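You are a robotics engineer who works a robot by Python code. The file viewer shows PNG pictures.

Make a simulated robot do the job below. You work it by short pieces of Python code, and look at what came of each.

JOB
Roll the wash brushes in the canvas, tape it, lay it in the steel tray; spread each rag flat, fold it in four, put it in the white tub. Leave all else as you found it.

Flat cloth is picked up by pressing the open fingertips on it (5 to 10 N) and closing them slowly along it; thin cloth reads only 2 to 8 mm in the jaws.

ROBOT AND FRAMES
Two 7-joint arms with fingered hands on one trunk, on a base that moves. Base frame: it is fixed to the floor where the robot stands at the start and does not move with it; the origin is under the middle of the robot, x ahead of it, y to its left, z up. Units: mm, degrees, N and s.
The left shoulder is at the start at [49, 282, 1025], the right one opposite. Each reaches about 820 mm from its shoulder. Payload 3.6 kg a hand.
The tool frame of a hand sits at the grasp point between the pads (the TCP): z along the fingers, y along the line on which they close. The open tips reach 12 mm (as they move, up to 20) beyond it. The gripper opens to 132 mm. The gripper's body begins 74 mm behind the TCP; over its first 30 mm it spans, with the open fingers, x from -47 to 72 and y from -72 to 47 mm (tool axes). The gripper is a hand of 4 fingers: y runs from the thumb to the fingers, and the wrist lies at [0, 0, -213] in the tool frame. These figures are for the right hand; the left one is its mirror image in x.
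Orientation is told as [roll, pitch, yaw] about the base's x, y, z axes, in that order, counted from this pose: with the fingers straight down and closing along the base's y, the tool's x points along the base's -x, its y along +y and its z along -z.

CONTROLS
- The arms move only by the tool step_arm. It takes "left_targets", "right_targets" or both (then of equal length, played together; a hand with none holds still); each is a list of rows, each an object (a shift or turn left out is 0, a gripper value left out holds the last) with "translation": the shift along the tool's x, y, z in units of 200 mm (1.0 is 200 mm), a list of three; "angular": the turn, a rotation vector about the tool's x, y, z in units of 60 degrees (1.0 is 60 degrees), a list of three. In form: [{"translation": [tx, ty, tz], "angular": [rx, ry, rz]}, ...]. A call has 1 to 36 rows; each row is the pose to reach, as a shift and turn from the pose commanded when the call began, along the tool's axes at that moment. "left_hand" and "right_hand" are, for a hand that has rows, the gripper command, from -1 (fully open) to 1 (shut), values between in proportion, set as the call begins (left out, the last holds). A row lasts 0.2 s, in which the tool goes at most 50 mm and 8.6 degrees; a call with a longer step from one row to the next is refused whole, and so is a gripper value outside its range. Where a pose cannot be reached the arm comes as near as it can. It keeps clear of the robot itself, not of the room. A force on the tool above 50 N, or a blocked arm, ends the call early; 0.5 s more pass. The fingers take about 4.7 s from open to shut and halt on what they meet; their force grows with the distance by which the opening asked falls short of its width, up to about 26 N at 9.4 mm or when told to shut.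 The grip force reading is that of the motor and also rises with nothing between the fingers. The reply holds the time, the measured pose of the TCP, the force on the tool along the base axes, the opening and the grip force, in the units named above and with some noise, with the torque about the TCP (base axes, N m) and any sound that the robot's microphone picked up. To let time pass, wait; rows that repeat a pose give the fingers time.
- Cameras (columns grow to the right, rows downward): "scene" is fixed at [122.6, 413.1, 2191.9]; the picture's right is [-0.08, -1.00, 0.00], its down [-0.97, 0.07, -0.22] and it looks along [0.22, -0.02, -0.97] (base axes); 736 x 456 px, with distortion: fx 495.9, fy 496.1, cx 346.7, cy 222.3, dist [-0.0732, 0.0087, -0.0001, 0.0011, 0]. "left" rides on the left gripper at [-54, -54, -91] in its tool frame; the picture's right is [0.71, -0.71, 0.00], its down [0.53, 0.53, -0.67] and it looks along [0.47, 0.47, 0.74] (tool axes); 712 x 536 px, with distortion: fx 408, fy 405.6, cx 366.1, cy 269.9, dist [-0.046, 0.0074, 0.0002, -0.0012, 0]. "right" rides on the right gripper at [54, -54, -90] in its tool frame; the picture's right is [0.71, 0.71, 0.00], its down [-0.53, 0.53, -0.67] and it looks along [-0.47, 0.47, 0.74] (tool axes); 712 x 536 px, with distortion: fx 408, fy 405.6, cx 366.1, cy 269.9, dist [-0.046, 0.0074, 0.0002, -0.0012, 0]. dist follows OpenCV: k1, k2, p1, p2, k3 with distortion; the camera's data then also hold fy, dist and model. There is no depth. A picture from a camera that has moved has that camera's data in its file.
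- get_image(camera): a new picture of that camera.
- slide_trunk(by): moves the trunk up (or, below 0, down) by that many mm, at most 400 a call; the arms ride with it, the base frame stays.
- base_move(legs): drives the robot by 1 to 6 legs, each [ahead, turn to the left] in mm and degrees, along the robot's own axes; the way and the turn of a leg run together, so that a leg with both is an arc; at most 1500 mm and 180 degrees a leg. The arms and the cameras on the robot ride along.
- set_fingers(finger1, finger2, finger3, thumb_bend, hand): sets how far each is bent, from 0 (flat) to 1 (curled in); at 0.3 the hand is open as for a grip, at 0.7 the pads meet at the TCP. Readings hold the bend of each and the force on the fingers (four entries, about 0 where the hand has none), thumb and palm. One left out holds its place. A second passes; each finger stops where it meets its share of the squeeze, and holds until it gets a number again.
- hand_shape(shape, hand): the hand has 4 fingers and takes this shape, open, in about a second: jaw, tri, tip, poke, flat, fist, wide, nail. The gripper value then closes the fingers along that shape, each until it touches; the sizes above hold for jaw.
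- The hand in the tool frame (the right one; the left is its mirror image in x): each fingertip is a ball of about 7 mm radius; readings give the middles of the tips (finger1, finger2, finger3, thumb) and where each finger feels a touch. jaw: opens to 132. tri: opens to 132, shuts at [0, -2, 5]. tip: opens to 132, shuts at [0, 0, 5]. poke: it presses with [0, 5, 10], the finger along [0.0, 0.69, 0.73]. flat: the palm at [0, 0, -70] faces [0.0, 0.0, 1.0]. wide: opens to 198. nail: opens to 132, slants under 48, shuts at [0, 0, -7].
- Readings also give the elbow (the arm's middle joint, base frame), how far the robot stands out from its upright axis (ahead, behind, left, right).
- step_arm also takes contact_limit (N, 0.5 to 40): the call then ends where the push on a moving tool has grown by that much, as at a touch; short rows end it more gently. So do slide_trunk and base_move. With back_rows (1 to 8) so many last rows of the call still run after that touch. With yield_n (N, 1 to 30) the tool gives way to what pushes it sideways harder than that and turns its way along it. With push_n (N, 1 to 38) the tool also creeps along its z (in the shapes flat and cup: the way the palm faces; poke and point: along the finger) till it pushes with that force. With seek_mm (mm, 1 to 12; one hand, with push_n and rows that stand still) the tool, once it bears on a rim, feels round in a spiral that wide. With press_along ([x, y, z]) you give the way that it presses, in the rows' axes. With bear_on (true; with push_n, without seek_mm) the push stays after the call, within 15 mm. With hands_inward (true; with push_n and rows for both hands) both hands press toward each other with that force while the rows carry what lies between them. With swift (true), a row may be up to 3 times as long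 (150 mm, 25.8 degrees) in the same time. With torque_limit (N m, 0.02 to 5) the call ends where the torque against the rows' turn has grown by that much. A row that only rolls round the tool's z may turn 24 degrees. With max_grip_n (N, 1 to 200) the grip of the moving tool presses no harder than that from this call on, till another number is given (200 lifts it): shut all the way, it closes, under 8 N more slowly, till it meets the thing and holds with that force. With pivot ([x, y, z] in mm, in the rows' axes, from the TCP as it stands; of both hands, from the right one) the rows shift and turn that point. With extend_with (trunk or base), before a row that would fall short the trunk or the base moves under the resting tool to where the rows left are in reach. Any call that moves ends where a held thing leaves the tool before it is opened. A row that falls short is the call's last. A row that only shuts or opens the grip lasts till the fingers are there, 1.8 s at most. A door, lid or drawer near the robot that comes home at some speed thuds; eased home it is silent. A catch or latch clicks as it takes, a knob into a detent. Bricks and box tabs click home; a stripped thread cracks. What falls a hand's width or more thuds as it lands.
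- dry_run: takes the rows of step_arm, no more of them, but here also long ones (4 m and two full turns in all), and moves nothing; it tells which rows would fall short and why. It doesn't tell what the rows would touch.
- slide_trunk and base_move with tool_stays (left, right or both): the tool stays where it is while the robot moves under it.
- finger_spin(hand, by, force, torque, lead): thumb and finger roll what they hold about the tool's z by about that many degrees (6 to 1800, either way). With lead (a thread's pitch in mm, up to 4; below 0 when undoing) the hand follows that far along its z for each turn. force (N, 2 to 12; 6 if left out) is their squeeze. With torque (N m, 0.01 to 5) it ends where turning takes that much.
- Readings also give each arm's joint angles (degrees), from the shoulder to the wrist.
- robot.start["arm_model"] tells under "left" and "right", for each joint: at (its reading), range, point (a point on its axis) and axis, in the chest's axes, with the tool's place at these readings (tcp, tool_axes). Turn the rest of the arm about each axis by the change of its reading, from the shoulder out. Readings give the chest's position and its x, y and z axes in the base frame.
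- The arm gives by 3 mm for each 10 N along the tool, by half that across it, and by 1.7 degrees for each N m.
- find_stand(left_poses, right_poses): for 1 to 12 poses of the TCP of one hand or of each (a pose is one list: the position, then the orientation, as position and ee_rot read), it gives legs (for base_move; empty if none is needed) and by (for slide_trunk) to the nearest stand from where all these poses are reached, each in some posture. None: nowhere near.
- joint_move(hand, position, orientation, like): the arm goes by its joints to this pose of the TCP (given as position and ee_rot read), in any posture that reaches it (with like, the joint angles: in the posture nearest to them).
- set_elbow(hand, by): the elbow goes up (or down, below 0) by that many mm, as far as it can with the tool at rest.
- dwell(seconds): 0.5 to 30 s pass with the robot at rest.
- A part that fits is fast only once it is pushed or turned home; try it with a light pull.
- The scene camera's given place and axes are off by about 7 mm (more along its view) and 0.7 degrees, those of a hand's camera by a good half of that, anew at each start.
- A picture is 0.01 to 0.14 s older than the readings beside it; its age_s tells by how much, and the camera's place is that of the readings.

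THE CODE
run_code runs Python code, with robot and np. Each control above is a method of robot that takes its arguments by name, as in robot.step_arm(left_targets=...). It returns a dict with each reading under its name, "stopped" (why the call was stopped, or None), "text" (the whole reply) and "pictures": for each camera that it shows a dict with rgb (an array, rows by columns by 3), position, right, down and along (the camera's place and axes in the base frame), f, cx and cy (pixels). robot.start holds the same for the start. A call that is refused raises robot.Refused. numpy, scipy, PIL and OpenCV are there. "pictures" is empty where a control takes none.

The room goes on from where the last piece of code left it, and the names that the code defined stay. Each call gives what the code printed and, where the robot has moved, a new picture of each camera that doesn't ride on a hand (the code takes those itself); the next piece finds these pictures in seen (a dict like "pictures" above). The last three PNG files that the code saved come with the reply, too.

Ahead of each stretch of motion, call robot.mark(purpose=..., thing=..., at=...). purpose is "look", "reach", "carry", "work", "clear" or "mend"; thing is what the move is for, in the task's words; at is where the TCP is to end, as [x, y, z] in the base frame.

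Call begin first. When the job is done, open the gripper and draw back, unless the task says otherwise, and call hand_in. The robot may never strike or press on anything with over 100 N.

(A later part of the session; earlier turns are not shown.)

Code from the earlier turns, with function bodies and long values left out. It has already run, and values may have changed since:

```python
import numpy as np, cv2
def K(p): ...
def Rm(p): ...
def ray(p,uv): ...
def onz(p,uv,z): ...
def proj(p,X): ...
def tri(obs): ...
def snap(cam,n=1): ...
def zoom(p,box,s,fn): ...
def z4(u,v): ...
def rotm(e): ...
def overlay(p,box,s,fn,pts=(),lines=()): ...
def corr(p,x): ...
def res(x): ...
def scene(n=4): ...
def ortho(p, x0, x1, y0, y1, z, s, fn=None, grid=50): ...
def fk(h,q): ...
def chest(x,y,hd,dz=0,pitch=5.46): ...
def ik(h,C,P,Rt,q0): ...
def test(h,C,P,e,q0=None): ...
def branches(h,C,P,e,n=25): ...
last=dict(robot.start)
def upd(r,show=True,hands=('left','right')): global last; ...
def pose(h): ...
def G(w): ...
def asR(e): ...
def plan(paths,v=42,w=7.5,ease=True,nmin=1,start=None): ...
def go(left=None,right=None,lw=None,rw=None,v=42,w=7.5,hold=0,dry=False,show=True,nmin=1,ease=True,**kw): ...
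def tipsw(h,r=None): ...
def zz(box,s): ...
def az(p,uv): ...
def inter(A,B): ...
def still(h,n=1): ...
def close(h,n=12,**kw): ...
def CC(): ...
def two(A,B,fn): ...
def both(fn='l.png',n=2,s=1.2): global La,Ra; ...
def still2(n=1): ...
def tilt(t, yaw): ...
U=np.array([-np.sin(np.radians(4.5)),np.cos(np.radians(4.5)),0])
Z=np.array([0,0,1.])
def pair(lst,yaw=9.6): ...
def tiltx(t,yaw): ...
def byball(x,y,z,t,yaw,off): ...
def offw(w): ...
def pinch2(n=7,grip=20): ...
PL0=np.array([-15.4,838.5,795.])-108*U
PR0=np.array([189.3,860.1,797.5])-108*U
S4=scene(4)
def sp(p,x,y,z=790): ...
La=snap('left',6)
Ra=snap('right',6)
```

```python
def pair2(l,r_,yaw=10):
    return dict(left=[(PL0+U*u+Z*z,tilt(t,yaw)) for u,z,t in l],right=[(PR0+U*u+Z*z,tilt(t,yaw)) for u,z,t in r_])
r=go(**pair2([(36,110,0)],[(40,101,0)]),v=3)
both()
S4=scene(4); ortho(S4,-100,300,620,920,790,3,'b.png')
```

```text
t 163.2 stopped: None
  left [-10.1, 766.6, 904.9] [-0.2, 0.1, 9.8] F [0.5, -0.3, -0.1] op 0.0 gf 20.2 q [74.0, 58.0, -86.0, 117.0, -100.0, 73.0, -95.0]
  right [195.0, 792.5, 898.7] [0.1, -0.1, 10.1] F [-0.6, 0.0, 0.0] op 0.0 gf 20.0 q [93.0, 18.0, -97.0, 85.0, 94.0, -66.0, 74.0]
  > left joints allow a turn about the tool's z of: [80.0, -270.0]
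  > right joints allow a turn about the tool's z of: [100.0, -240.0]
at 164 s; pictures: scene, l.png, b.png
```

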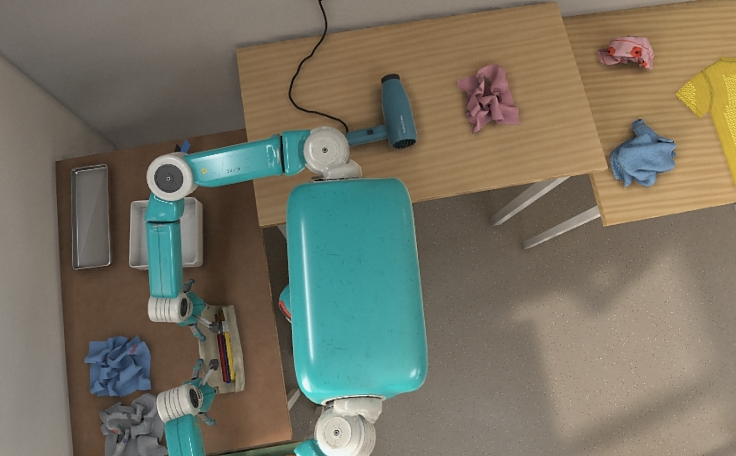

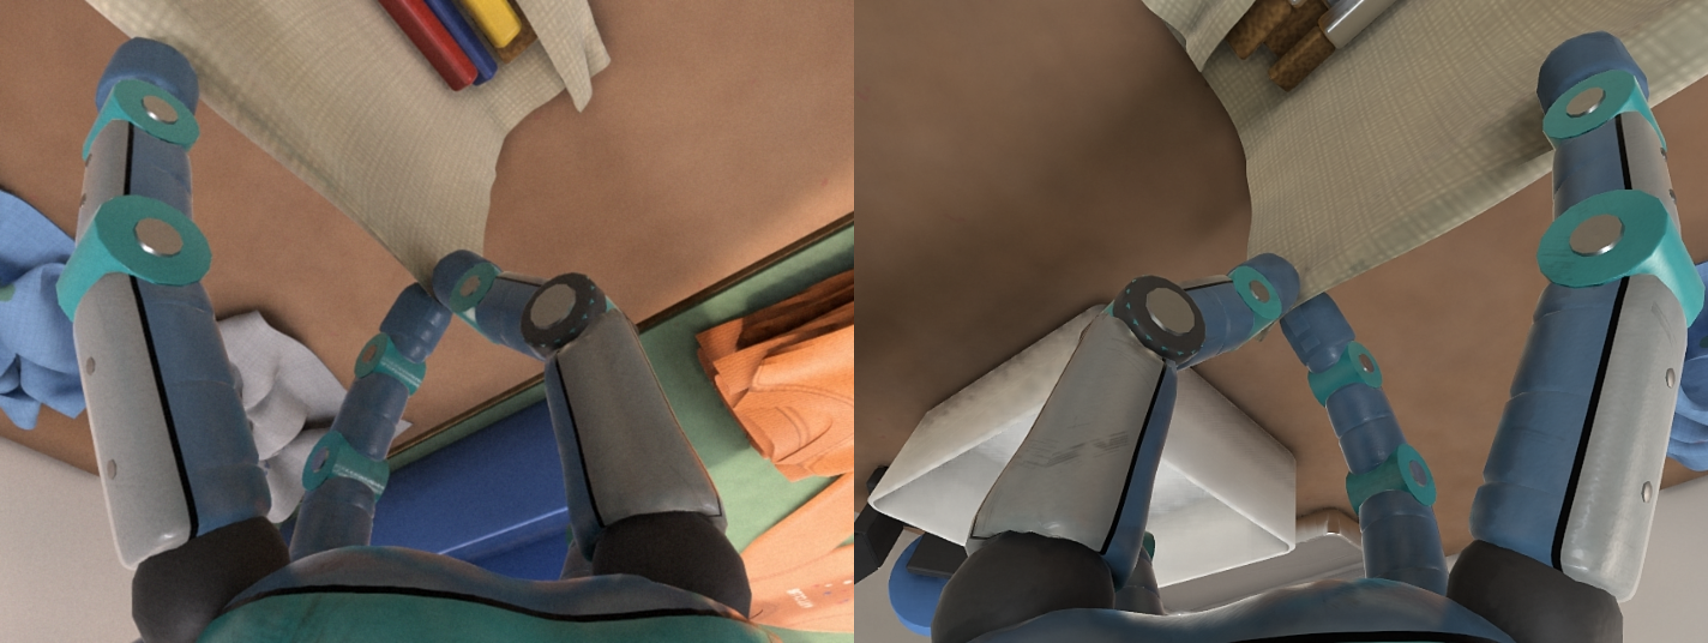

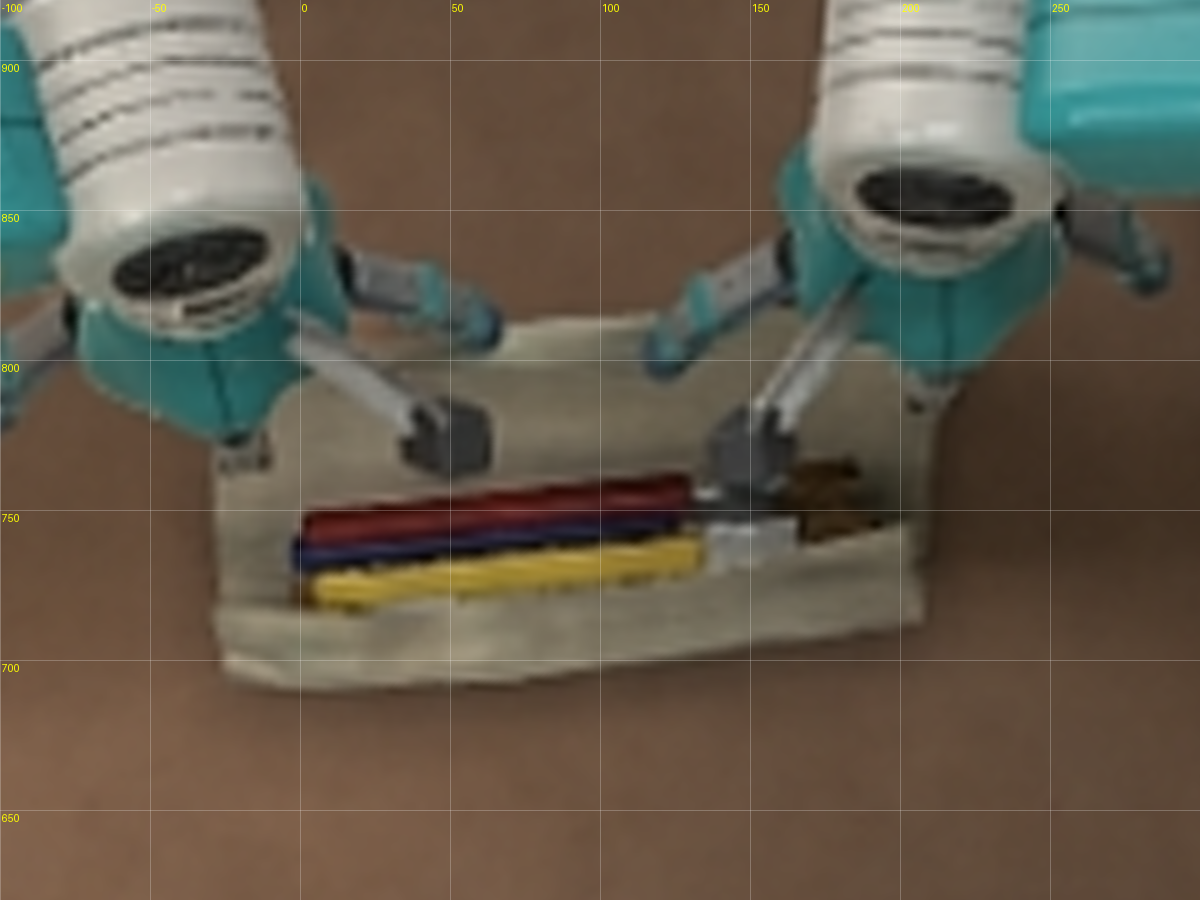

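```python
robot.mark(purpose='mend',thing='canvas near flap',at=[-10,760,928])
r=go(**pair2([(30,130,0)],[(30,126,0)]),v=4)
both()
S4=scene(4); ortho(S4,-100,300,620,920,790,3,'b.png')
```

```text
t 165.8 stopped: None
  left [-8.8, 760.8, 925.1] [0.1, 0.0, 10.2] F [-0.1, -0.3, 0.4] op 0.0 gf 20.1 q [76.0, 59.0, -86.0, 119.0, -98.0, 74.0, -93.0]
  right [195.9, 782.0, 923.8] [0.1, -0.1, 10.1] F [-0.2, -0.1, -0.1] op 0.0 gf 20.0 q [94.0, 20.0, -96.0, 90.0, 95.0, -68.0, 76.0]
  > left joints allow a turn about the tool's z of: [80.0, -280.0]
  > right joints allow a turn about the tool's z of: [100.0, -240.0]
at 166 s; pictures: scene, l.png, b.png
```

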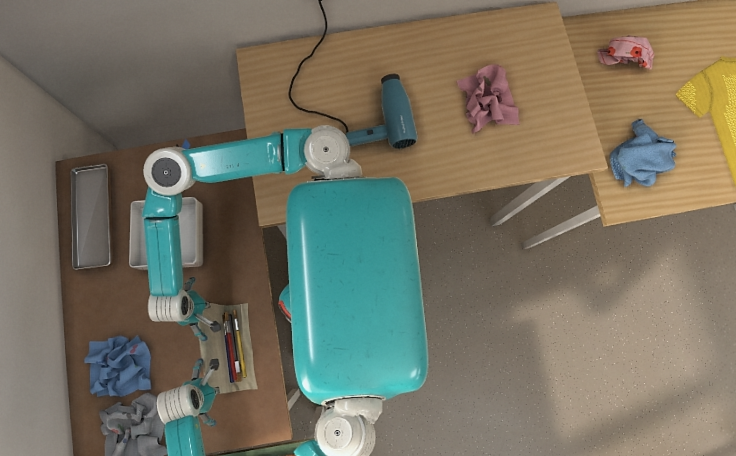

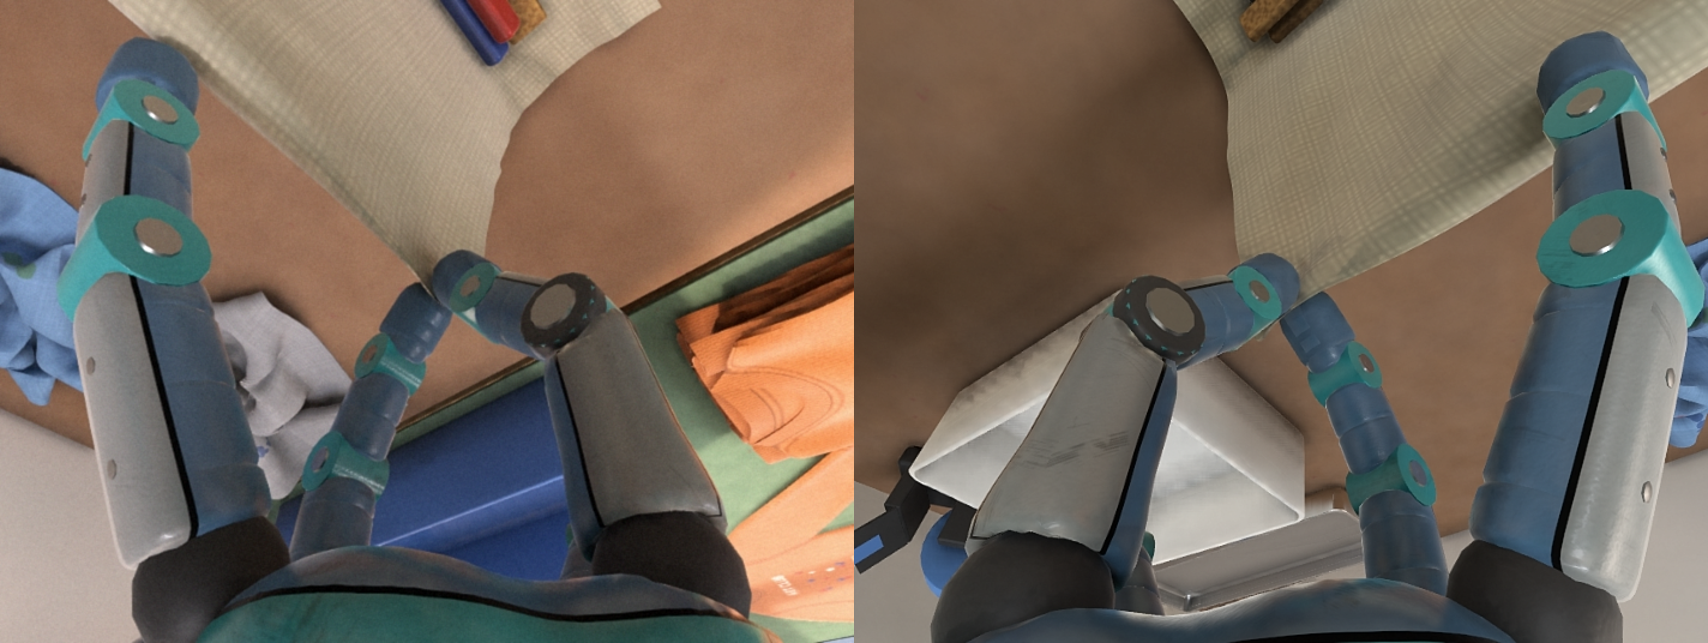

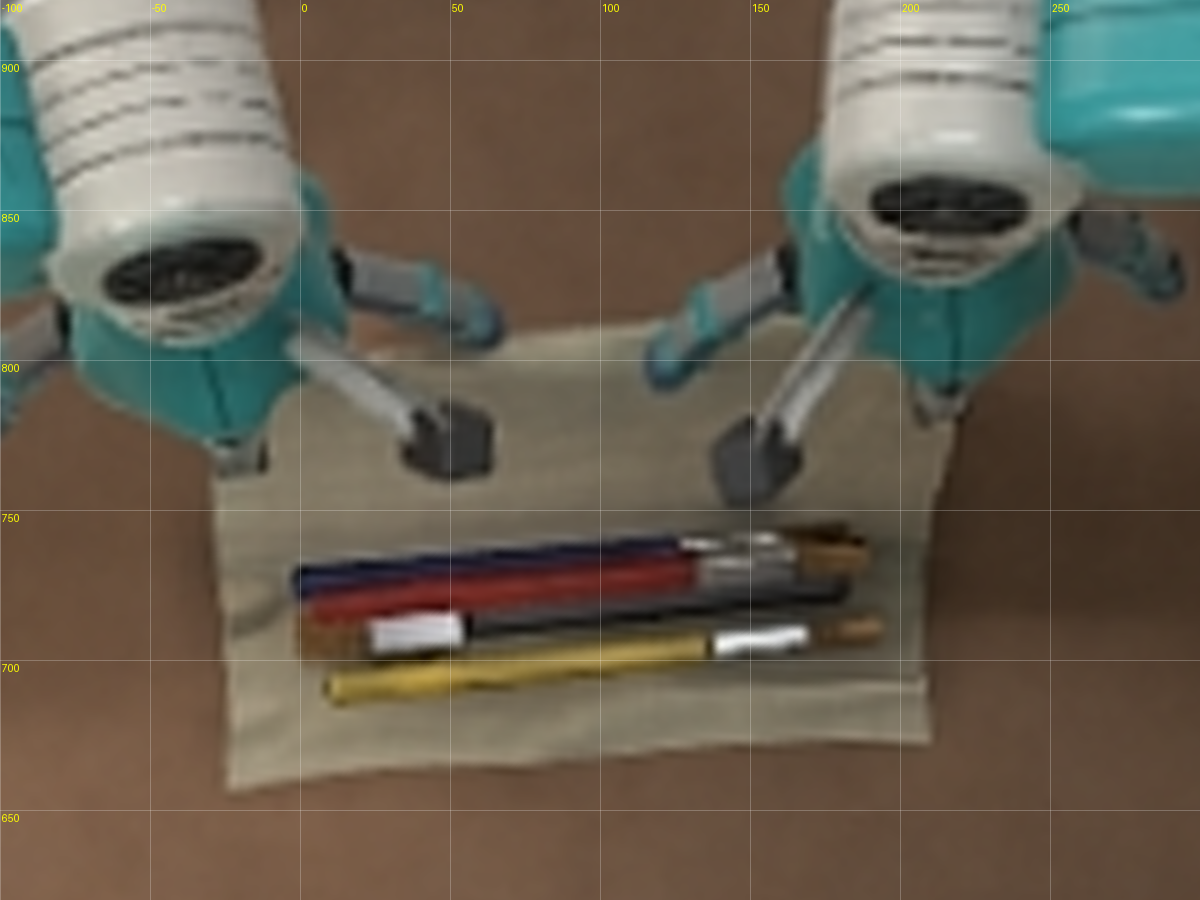

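```python
r=go(**pair([(75,105,0),(120,55,0),(142,6,0)],10),v=22)
robot.mark(purpose='reach',thing='canvas near corners',at=[-13,677,795])
r=go(**pair([(143,8,0),(146,12,0)],10),lw=14,rw=14,nmin=3)
r=go(left=[(PL0+U*146+Z*45,),([-13,760,850],),([-13,678,815],)],right=[(PR0+U*146+Z*45,),([196,780,852],),([199,690,817],)],lw=22,rw=19,v=35)
both(n=3)
two(ortho(La,-60,100,620,760,783,5,None,10),ortho(Ra,110,270,630,770,785,5,None,10),'c.png')
S4=scene(4); ortho(S4,-100,300,620,950,785,3,'b.png')
```

```text
t 168.7 stopped: None
  left [-18.1, 872.0, 801.4] [0.2, -0.1, 10.2] F [0.0, -0.3, 0.1] op 0.0 gf 20.3 q [67.0, 42.0, -88.0, 80.0, -100.0, 64.0, -116.0]
  right [185.8, 894.1, 803.2] [-0.1, -0.1, 10.0] F [-0.3, -0.1, -0.1] op 0.0 gf 20.1 q [78.0, -4.0, -94.0, 29.0, 95.0, -67.0, 38.0]
  > left joints allow a turn about the tool's z of: [50.0, -320.0]
  > right joints allow a turn about the tool's z of: [130.0, -210.0]
t 169.9 stopped: None
  left [-18.6, 877.2, 807.1] [0.2, -0.1, 9.7] F [-0.1, -0.5, 0.2] op 15.7 gf 0.1 q [68.0, 42.0, -88.0, 79.0, -99.0, 65.0, -118.0]
  right [186.7, 898.0, 809.1] [0.0, -0.1, 10.0] F [-0.1, 0.0, -0.1] op 14.0 gf 0.1 q [79.0, -4.0, -94.0, 29.0, 95.0, -68.0, 38.0]
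  > left joints allow a turn about the tool's z of: [50.0, -290.0]
  > right joints allow a turn about the tool's z of: [130.0, -210.0]
t 172.8 stopped: None
  left [-12.8, 678.3, 815.3] [-0.1, -0.2, 9.8] F [0.3, -0.3, 0.3] op 23.4 gf 0.1 q [63.0, 55.0, -95.0, 126.0, -121.0, 68.0, -80.0]
  right [199.2, 689.6, 816.9] [-0.1, 0.0, 10.0] F [0.0, 0.1, 0.0] op 18.5 gf 0.0 q [87.0, 13.0, -106.0, 99.0, 79.0, -59.0, 96.0]
  > left joints allow a turn about the tool's z of: [130.0, -290.0]
  > right joints allow a turn about the tool's z of: [80.0, -270.0]
at 173 s; pictures: scene, l.png, c.png, b.png
```

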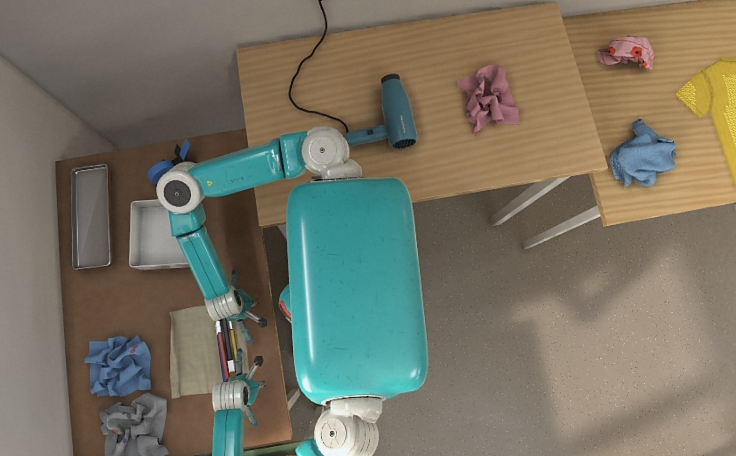

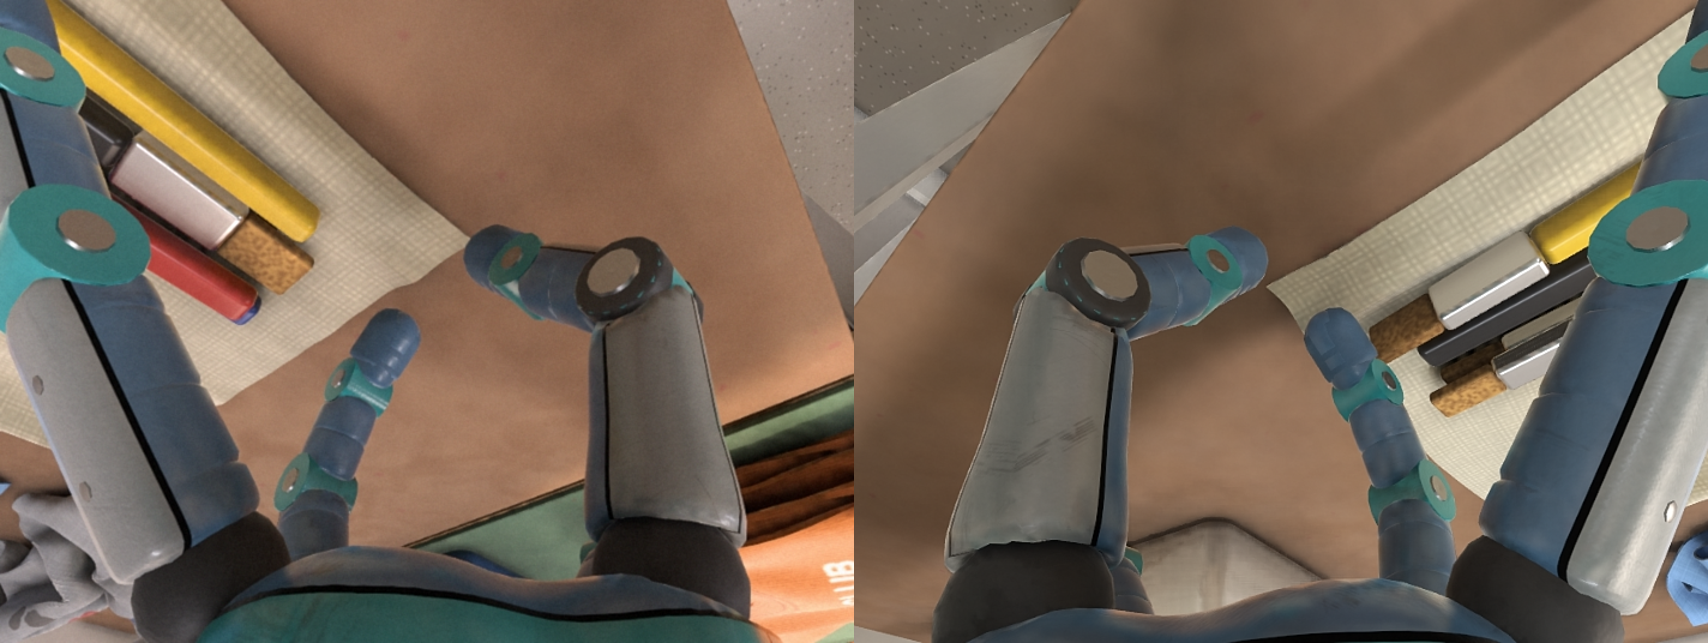

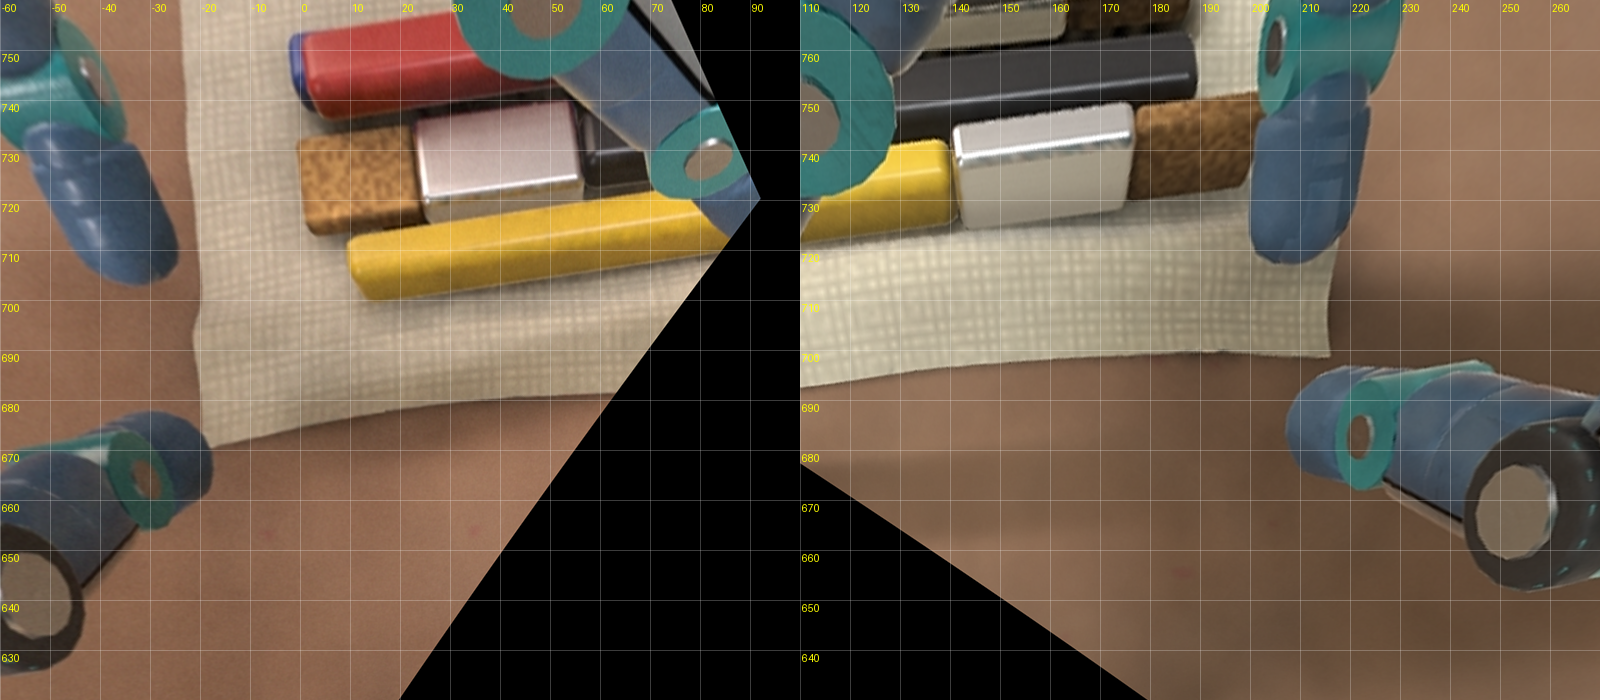

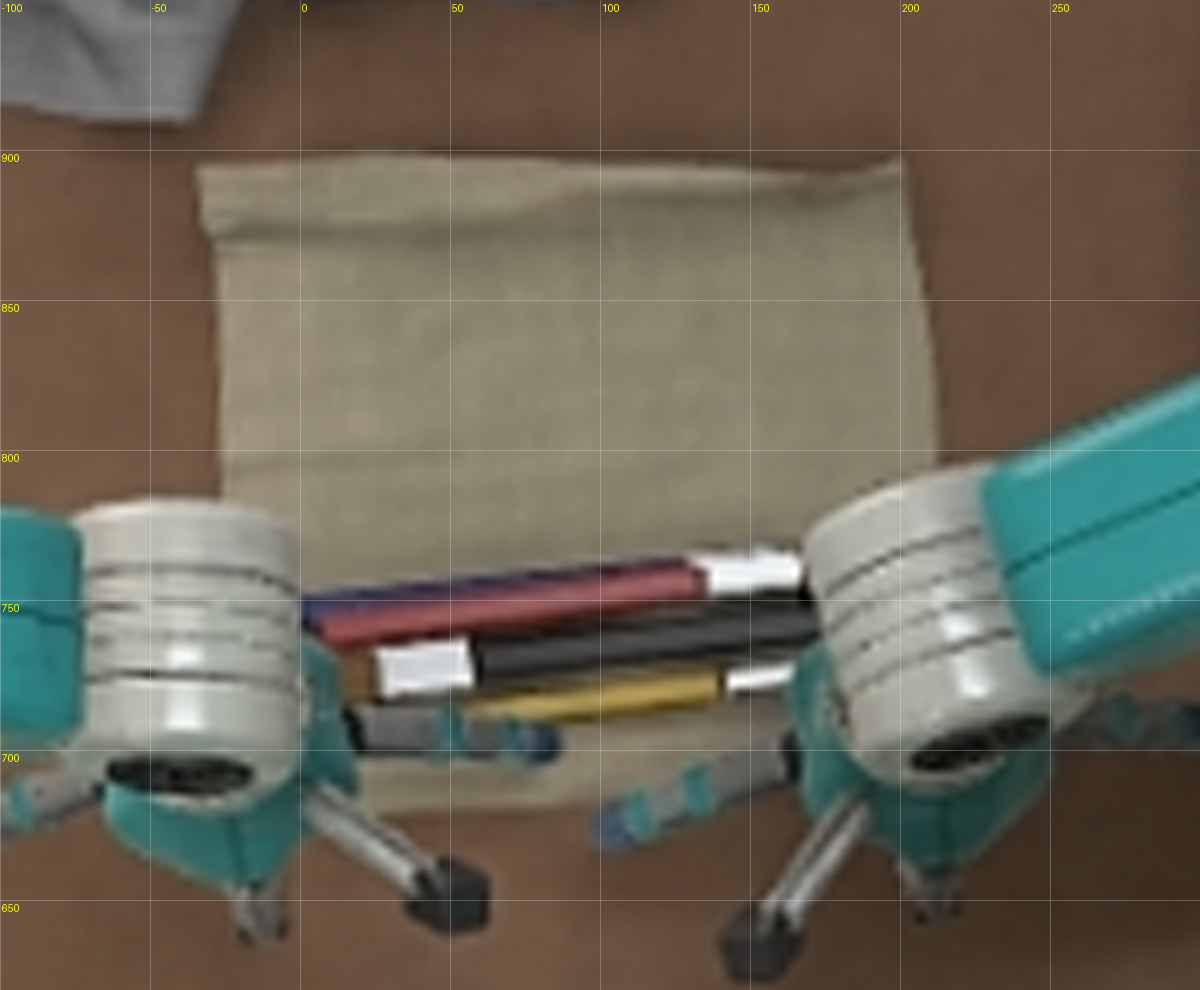

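```python
r=go(left=[([-9,691,808],[0,0,2]),([-9,691,796],)],right=[([206,713,810],[0,0,10]),([206,713,798.5],)],lw=20,rw=16,v=10)
r=pinch2()
both('a.png')
PL0=np.array([-9,691,795.]);PR0=np.array([206,713,797.5])
robot.mark(purpose='work',thing='canvas edge over the brushes',at=[-13,745,822])
def pair3(lst,yl,yr): return dict(left=[(PL0+U*u+Z*z,tilt(t,yl)) for u,z,t in lst],right=[(PR0+U*u+Z*z,tilt(t,yr)) for u,z,t in lst])
r=go(**pair3([(3,12,0),(22,29,8),(45,31,18)],6,10),v=8)
both()
S4=scene(4); ortho(S4,-100,300,620,950,790,3,'b.png')
```

```text
t 174.3 stopped: None
  left [-9.5, 691.3, 795.8] [-0.1, 0.2, 2.0] F [0.1, 0.0, 0.3] op 19.6 gf 0.1 q [63.0, 53.0, -97.0, 120.0, -121.0, 66.0, -89.0]
  right [206.0, 713.1, 799.1] [-0.1, 0.0, 10.0] F [-0.2, 0.0, -0.1] op 16.4 gf 0.1 q [84.0, 14.0, -106.0, 94.0, 79.0, -58.0, 90.0]
  > left joints allow a turn about the tool's z of: [120.0, -310.0]
  > right joints allow a turn about the tool's z of: [120.0, -260.0]
t 177.7 stopped: None
  left [-9.6, 691.1, 791.8] [0.0, 0.2, 2.1] F [-0.9, -0.8, 5.9] op 0.3 gf 20.3 q [62.0, 52.0, -97.0, 120.0, -121.0, 66.0, -89.0]
  right [205.9, 713.3, 795.8] [0.0, 0.0, 10.0] F [1.4, 0.2, 7.9] op 1.8 gf 20.7 q [84.0, 14.0, -106.0, 93.0, 79.0, -58.0, 90.0]
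  > left joints allow a turn about the tool's z of: [120.0, -310.0]
  > right joints allow a turn about the tool's z of: [120.0, -260.0]
t 181.1 stopped: None
  left [-11.8, 735.0, 823.2] [-17.9, 0.5, 5.7] F [-0.3, -0.3, 0.4] op 3.1 gf 3.2 q [67.0, 50.0, -90.0, 100.0, -88.0, 72.0, -113.0]
  right [202.6, 758.0, 825.7] [-17.7, 1.8, 9.8] F [-0.8, -0.4, -0.4] op 1.8 gf 20.0 q [80.0, 12.0, -96.0, 69.0, 104.0, -72.0, 58.0]
  > left joints allow a turn about the tool's z of: [60.0, -280.0]
  > right joints allow a turn about the tool's z of: [120.0, -230.0]
at 181 s; pictures: scene, a.png, l.png, b.png
```

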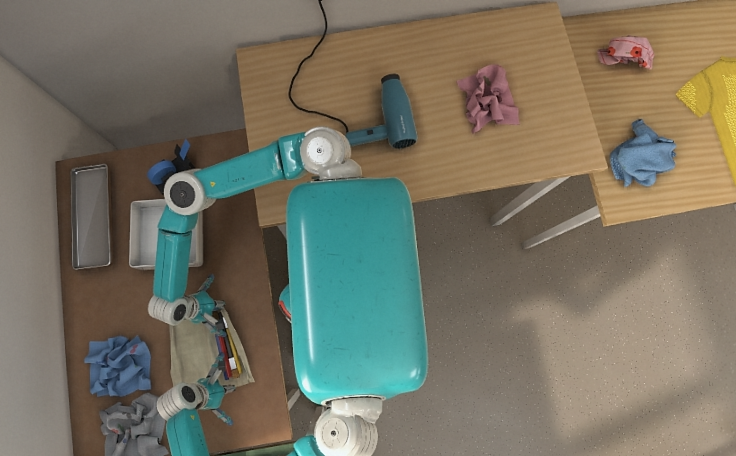

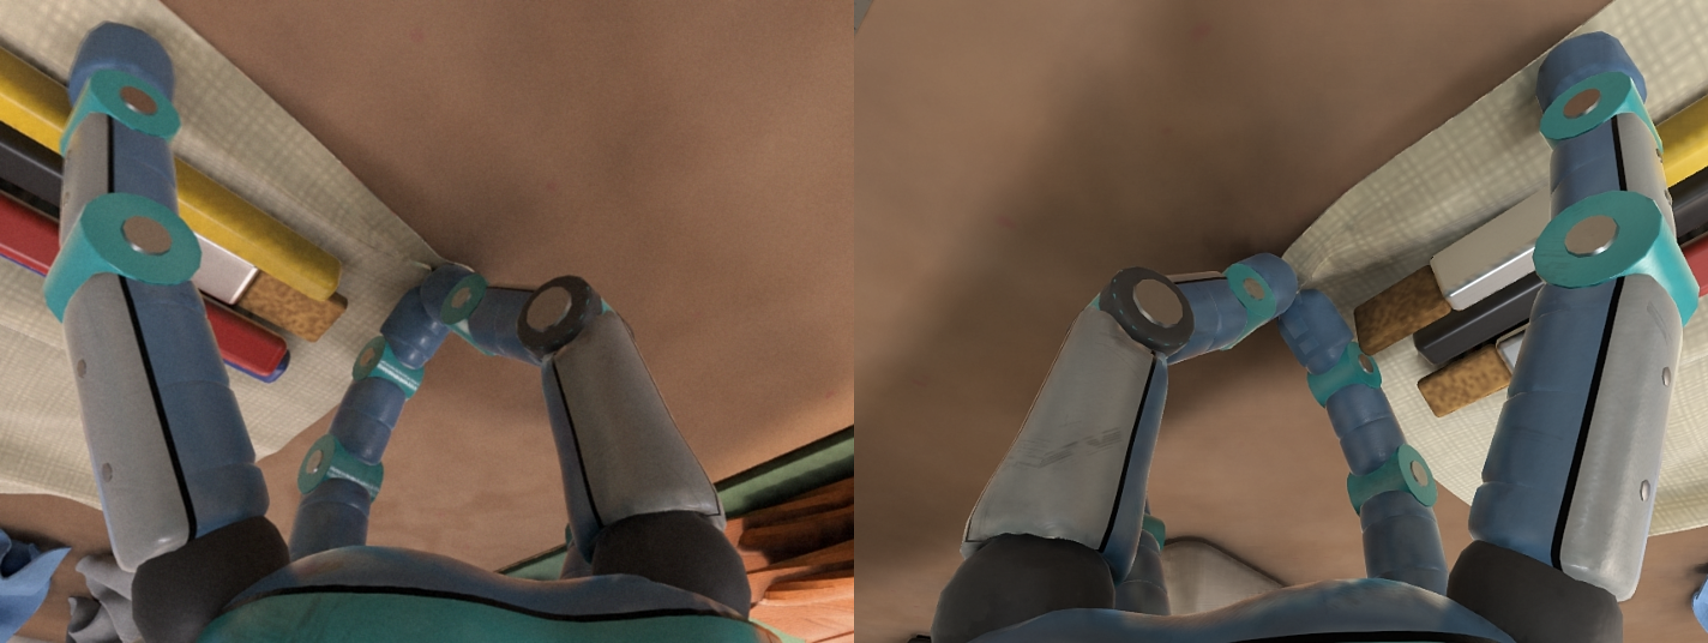

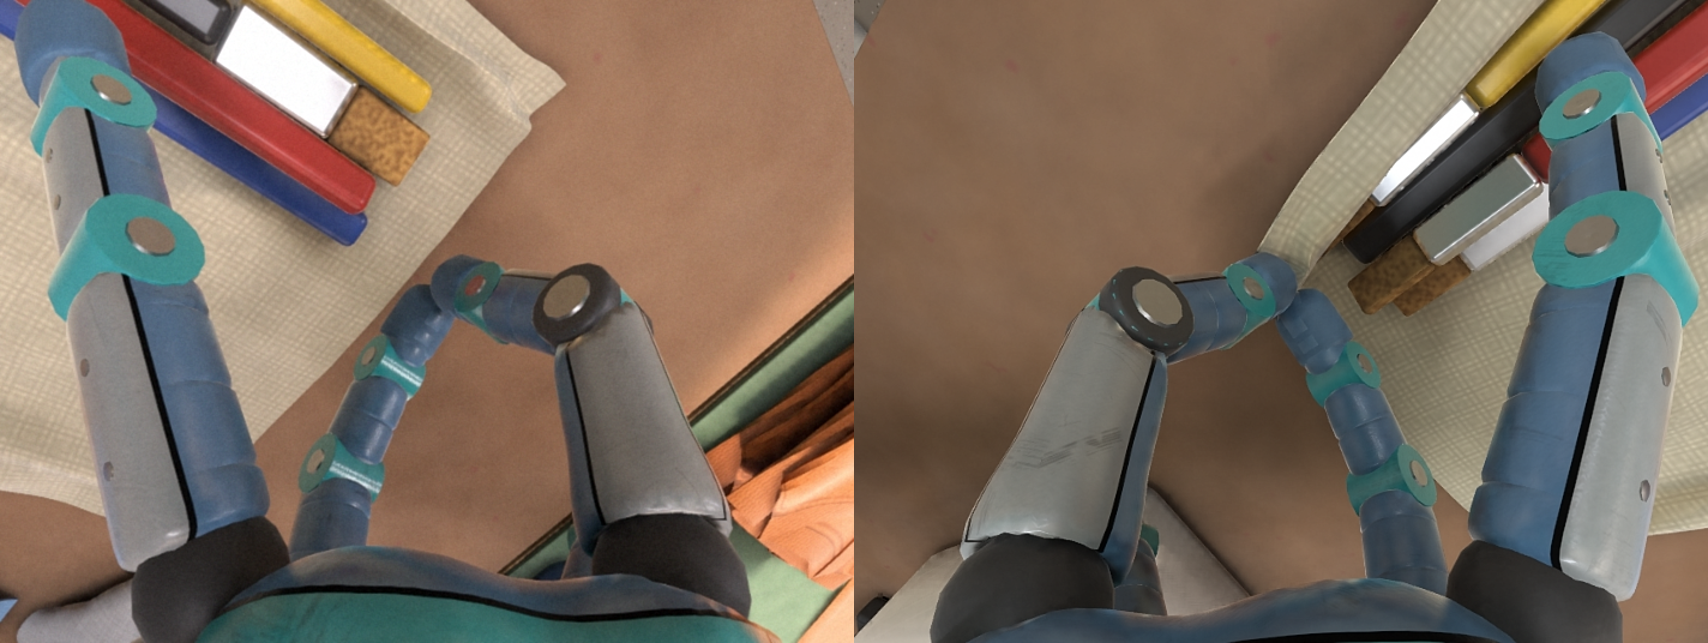

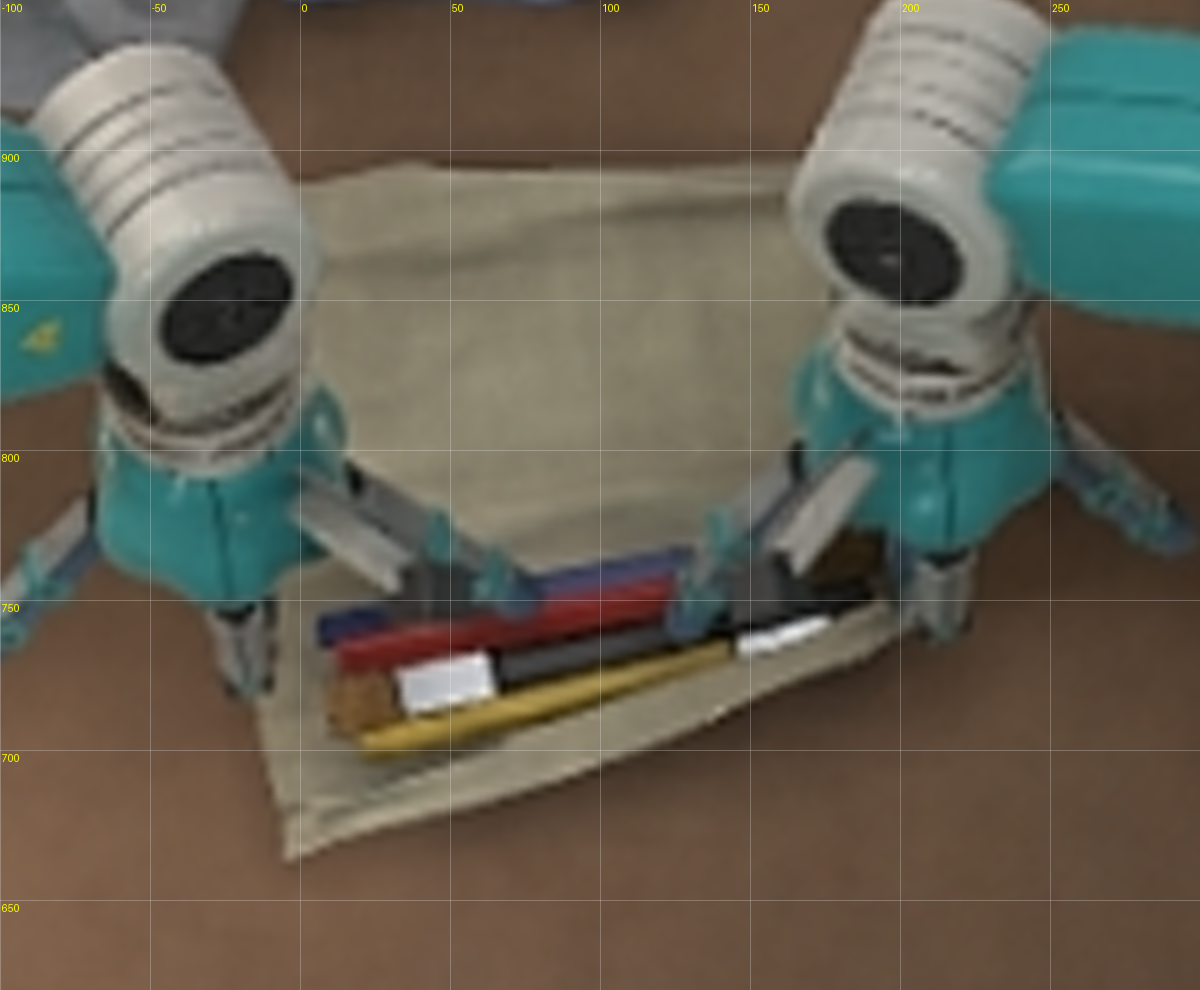

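```python
robot.mark(purpose='mend',thing='canvas near left corner',at=[2,692,795])
r=go(left=[([-3,705,822],tilt(6,9)),([2,692,810],[0,0,10])],lw=28,v=14)
La=snap('left',3); overlay(La,(0,0,712,536),1.2,'l.png',tipsw('left'))
ortho(La,-40,90,640,760,782,8,'c.png',10)
```

```text
t 182.6 stopped: None
  left [1.7, 692.2, 810.4] [-0.1, 0.2, 10.3] F [0.0, -0.2, 0.6] op 28.0 gf 0.1 q [65.0, 52.0, -96.0, 122.0, -119.0, 67.0, -80.0]
  > left joints allow a turn about the tool's z of: [130.0, -290.0]
at 183 s; pictures: scene, l.png, c.png
```

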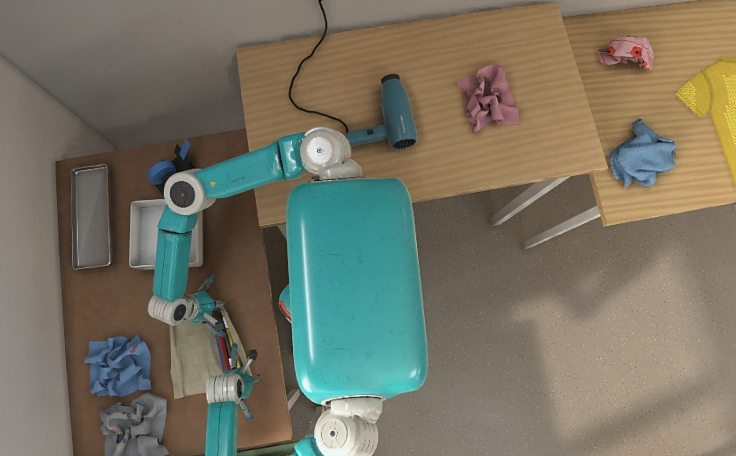

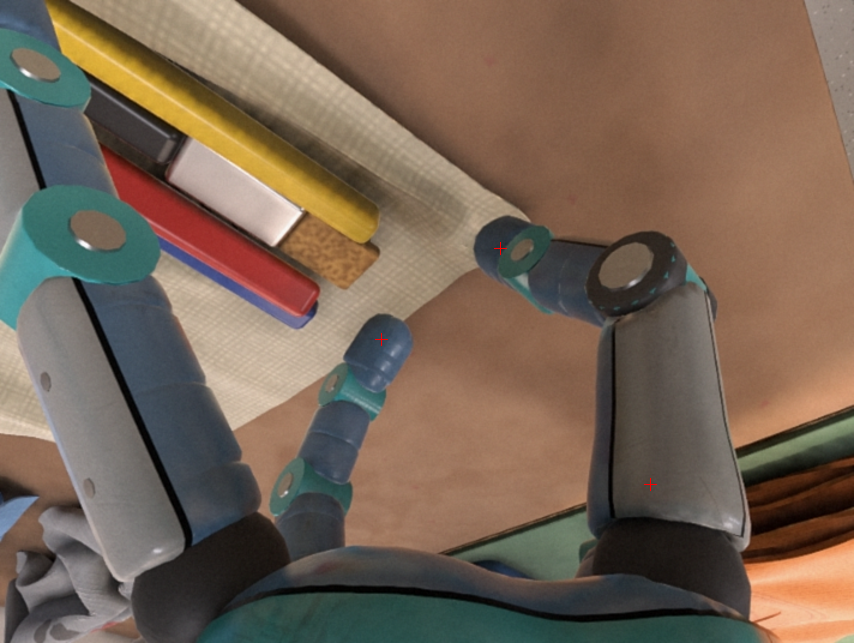

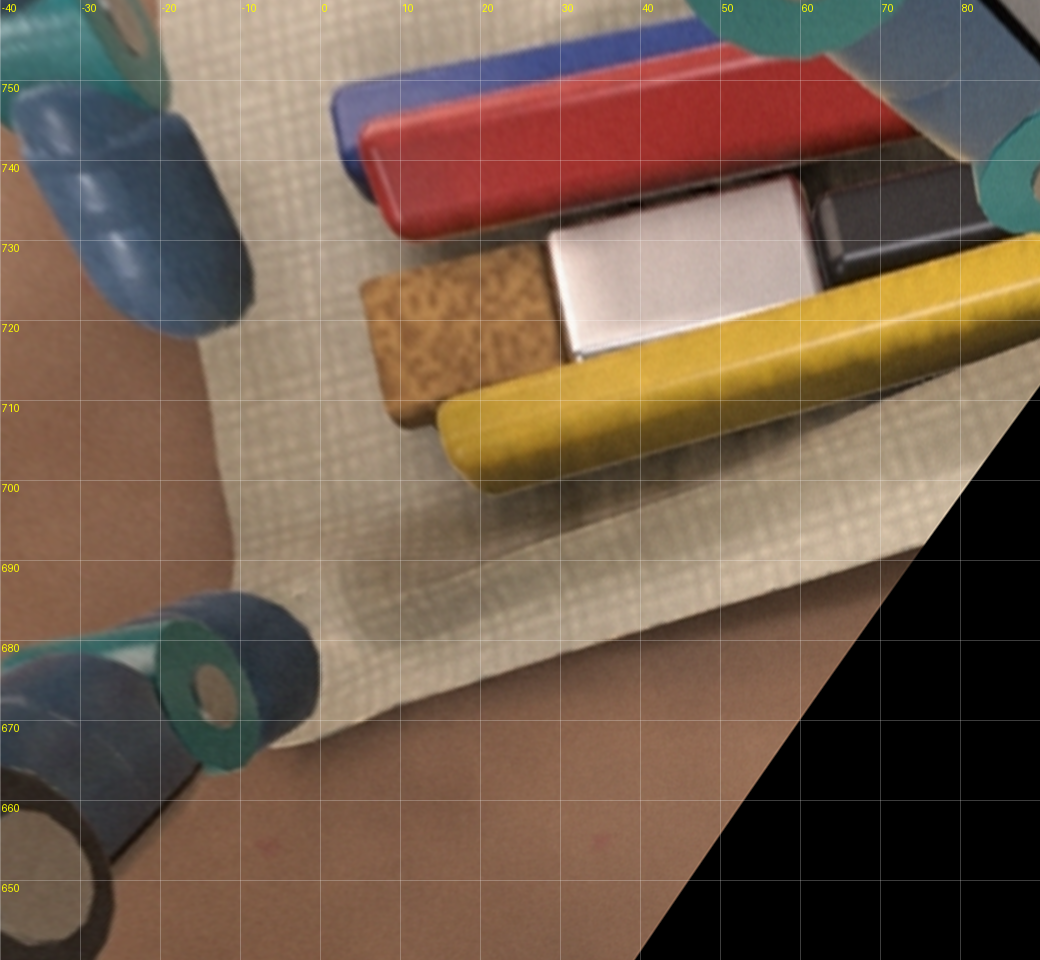

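```python
def pinch1(h,n=7,grip=20):
    r=upd(robot.step_arm(**still(h,3),push_n=n),show=False)
    r=upd(robot.step_arm(**still(h,4),push_n=n,**{h+'_hand':1},max_grip_n=grip),hands=(h,)); return r
r=go(left=[([3,694,796],)],v=8)
r=pinch1('left')
La=snap('left',3); zoom(La,(200,120,520,380),4,'l.png'); print(last['left_fingertips'])
```

```text
t 183.5 stopped: None
  left [3.8, 693.6, 795.8] [-0.3, 0.2, 10.3] F [-0.1, -0.3, 0.4] op 28.0 gf 0.0 q [64.0, 50.0, -97.0, 119.0, -120.0, 66.0, -80.0]
  > left joints allow a turn about the tool's z of: [130.0, -300.0]
t 187.3 stopped: None
  left [3.5, 694.2, 794.0] [-0.1, 0.0, 10.1] F [0.2, -0.1, 6.6] op 0.0 gf 19.6 q [64.0, 50.0, -97.0, 119.0, -120.0, 66.0, -80.0]
  > left joints allow a turn about the tool's z of: [130.0, -310.0]
[[-80.3, -0.2, 1.3], [-0.3, 6.2, 5.3], [78.7, -0.5, 1.3], [0.5, -5.1, 5.9]]
at 187 s; pictures: scene, l.png
```

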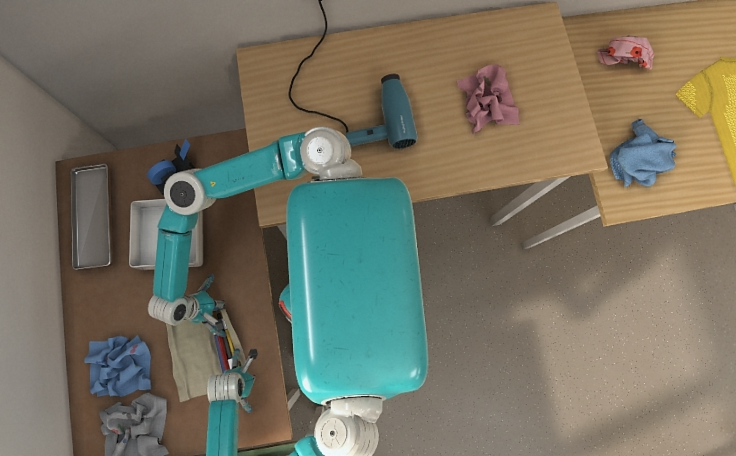

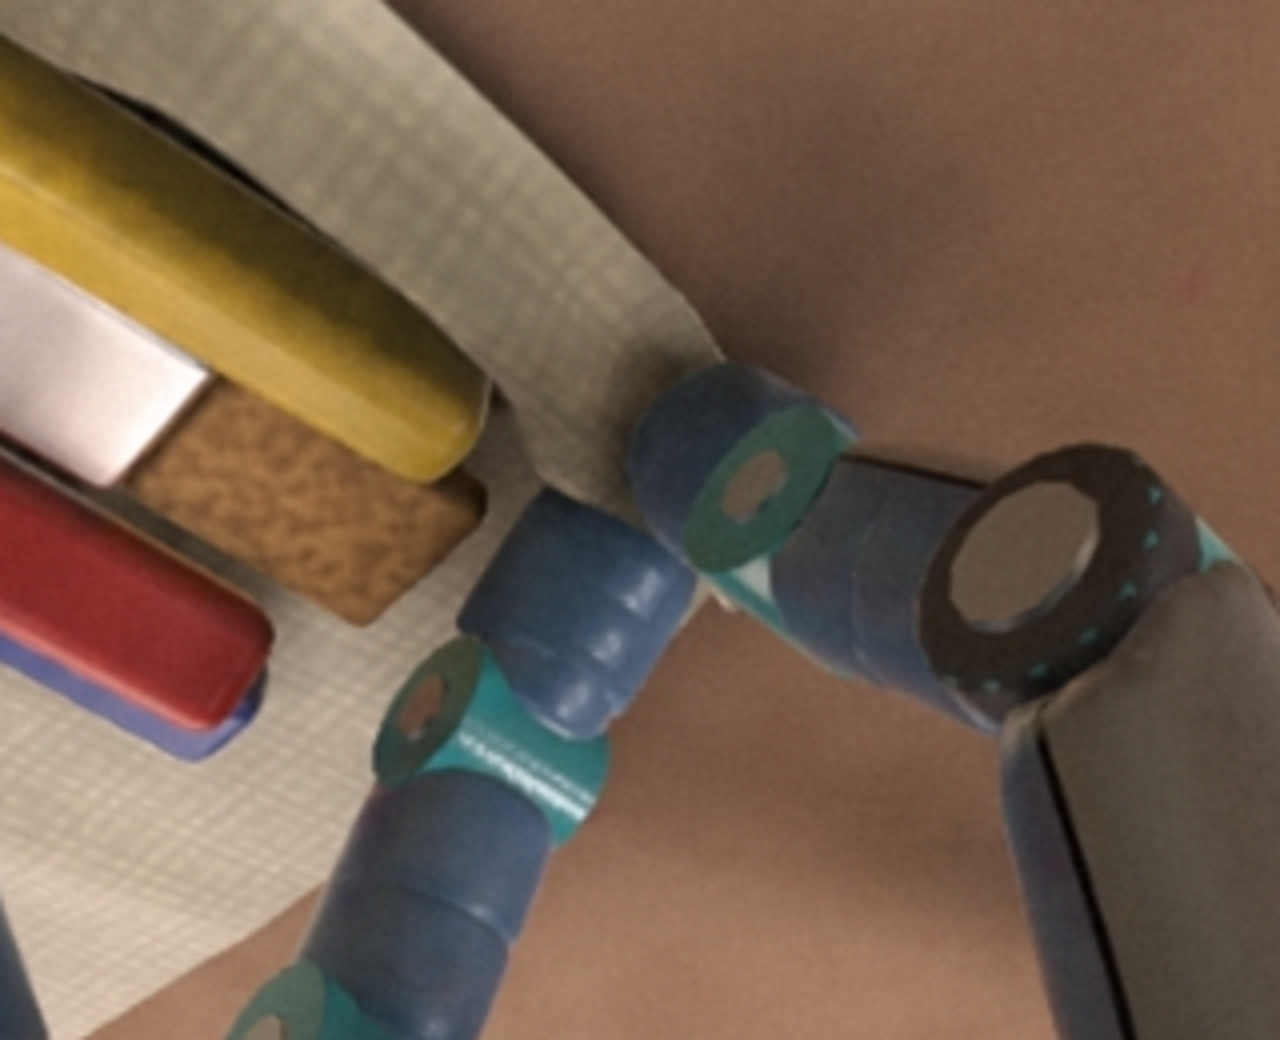

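```python
robot.mark(purpose='work',thing='canvas edge over the brushes',at=[-10,745,824])
r=go(left=[([2,696,806],),([-4,714,823],tilt(8,9)),([-10,738,826],tilt(18,8))],v=8)
both()
S4=scene(4); ortho(S4,-100,300,620,950,790,3,'b.png')
```

```text
t 189.8 stopped: None
  left [-10.3, 737.2, 823.6] [-18.1, 1.1, 7.9] F [-0.2, -0.2, 0.2] op 0.0 gf 20.4 q [68.0, 49.0, -91.0, 100.0, -87.0, 71.0, -111.0]
  > left joints allow a turn about the tool's z of: [60.0, -280.0]
at 190 s; pictures: scene, l.png, b.png
```

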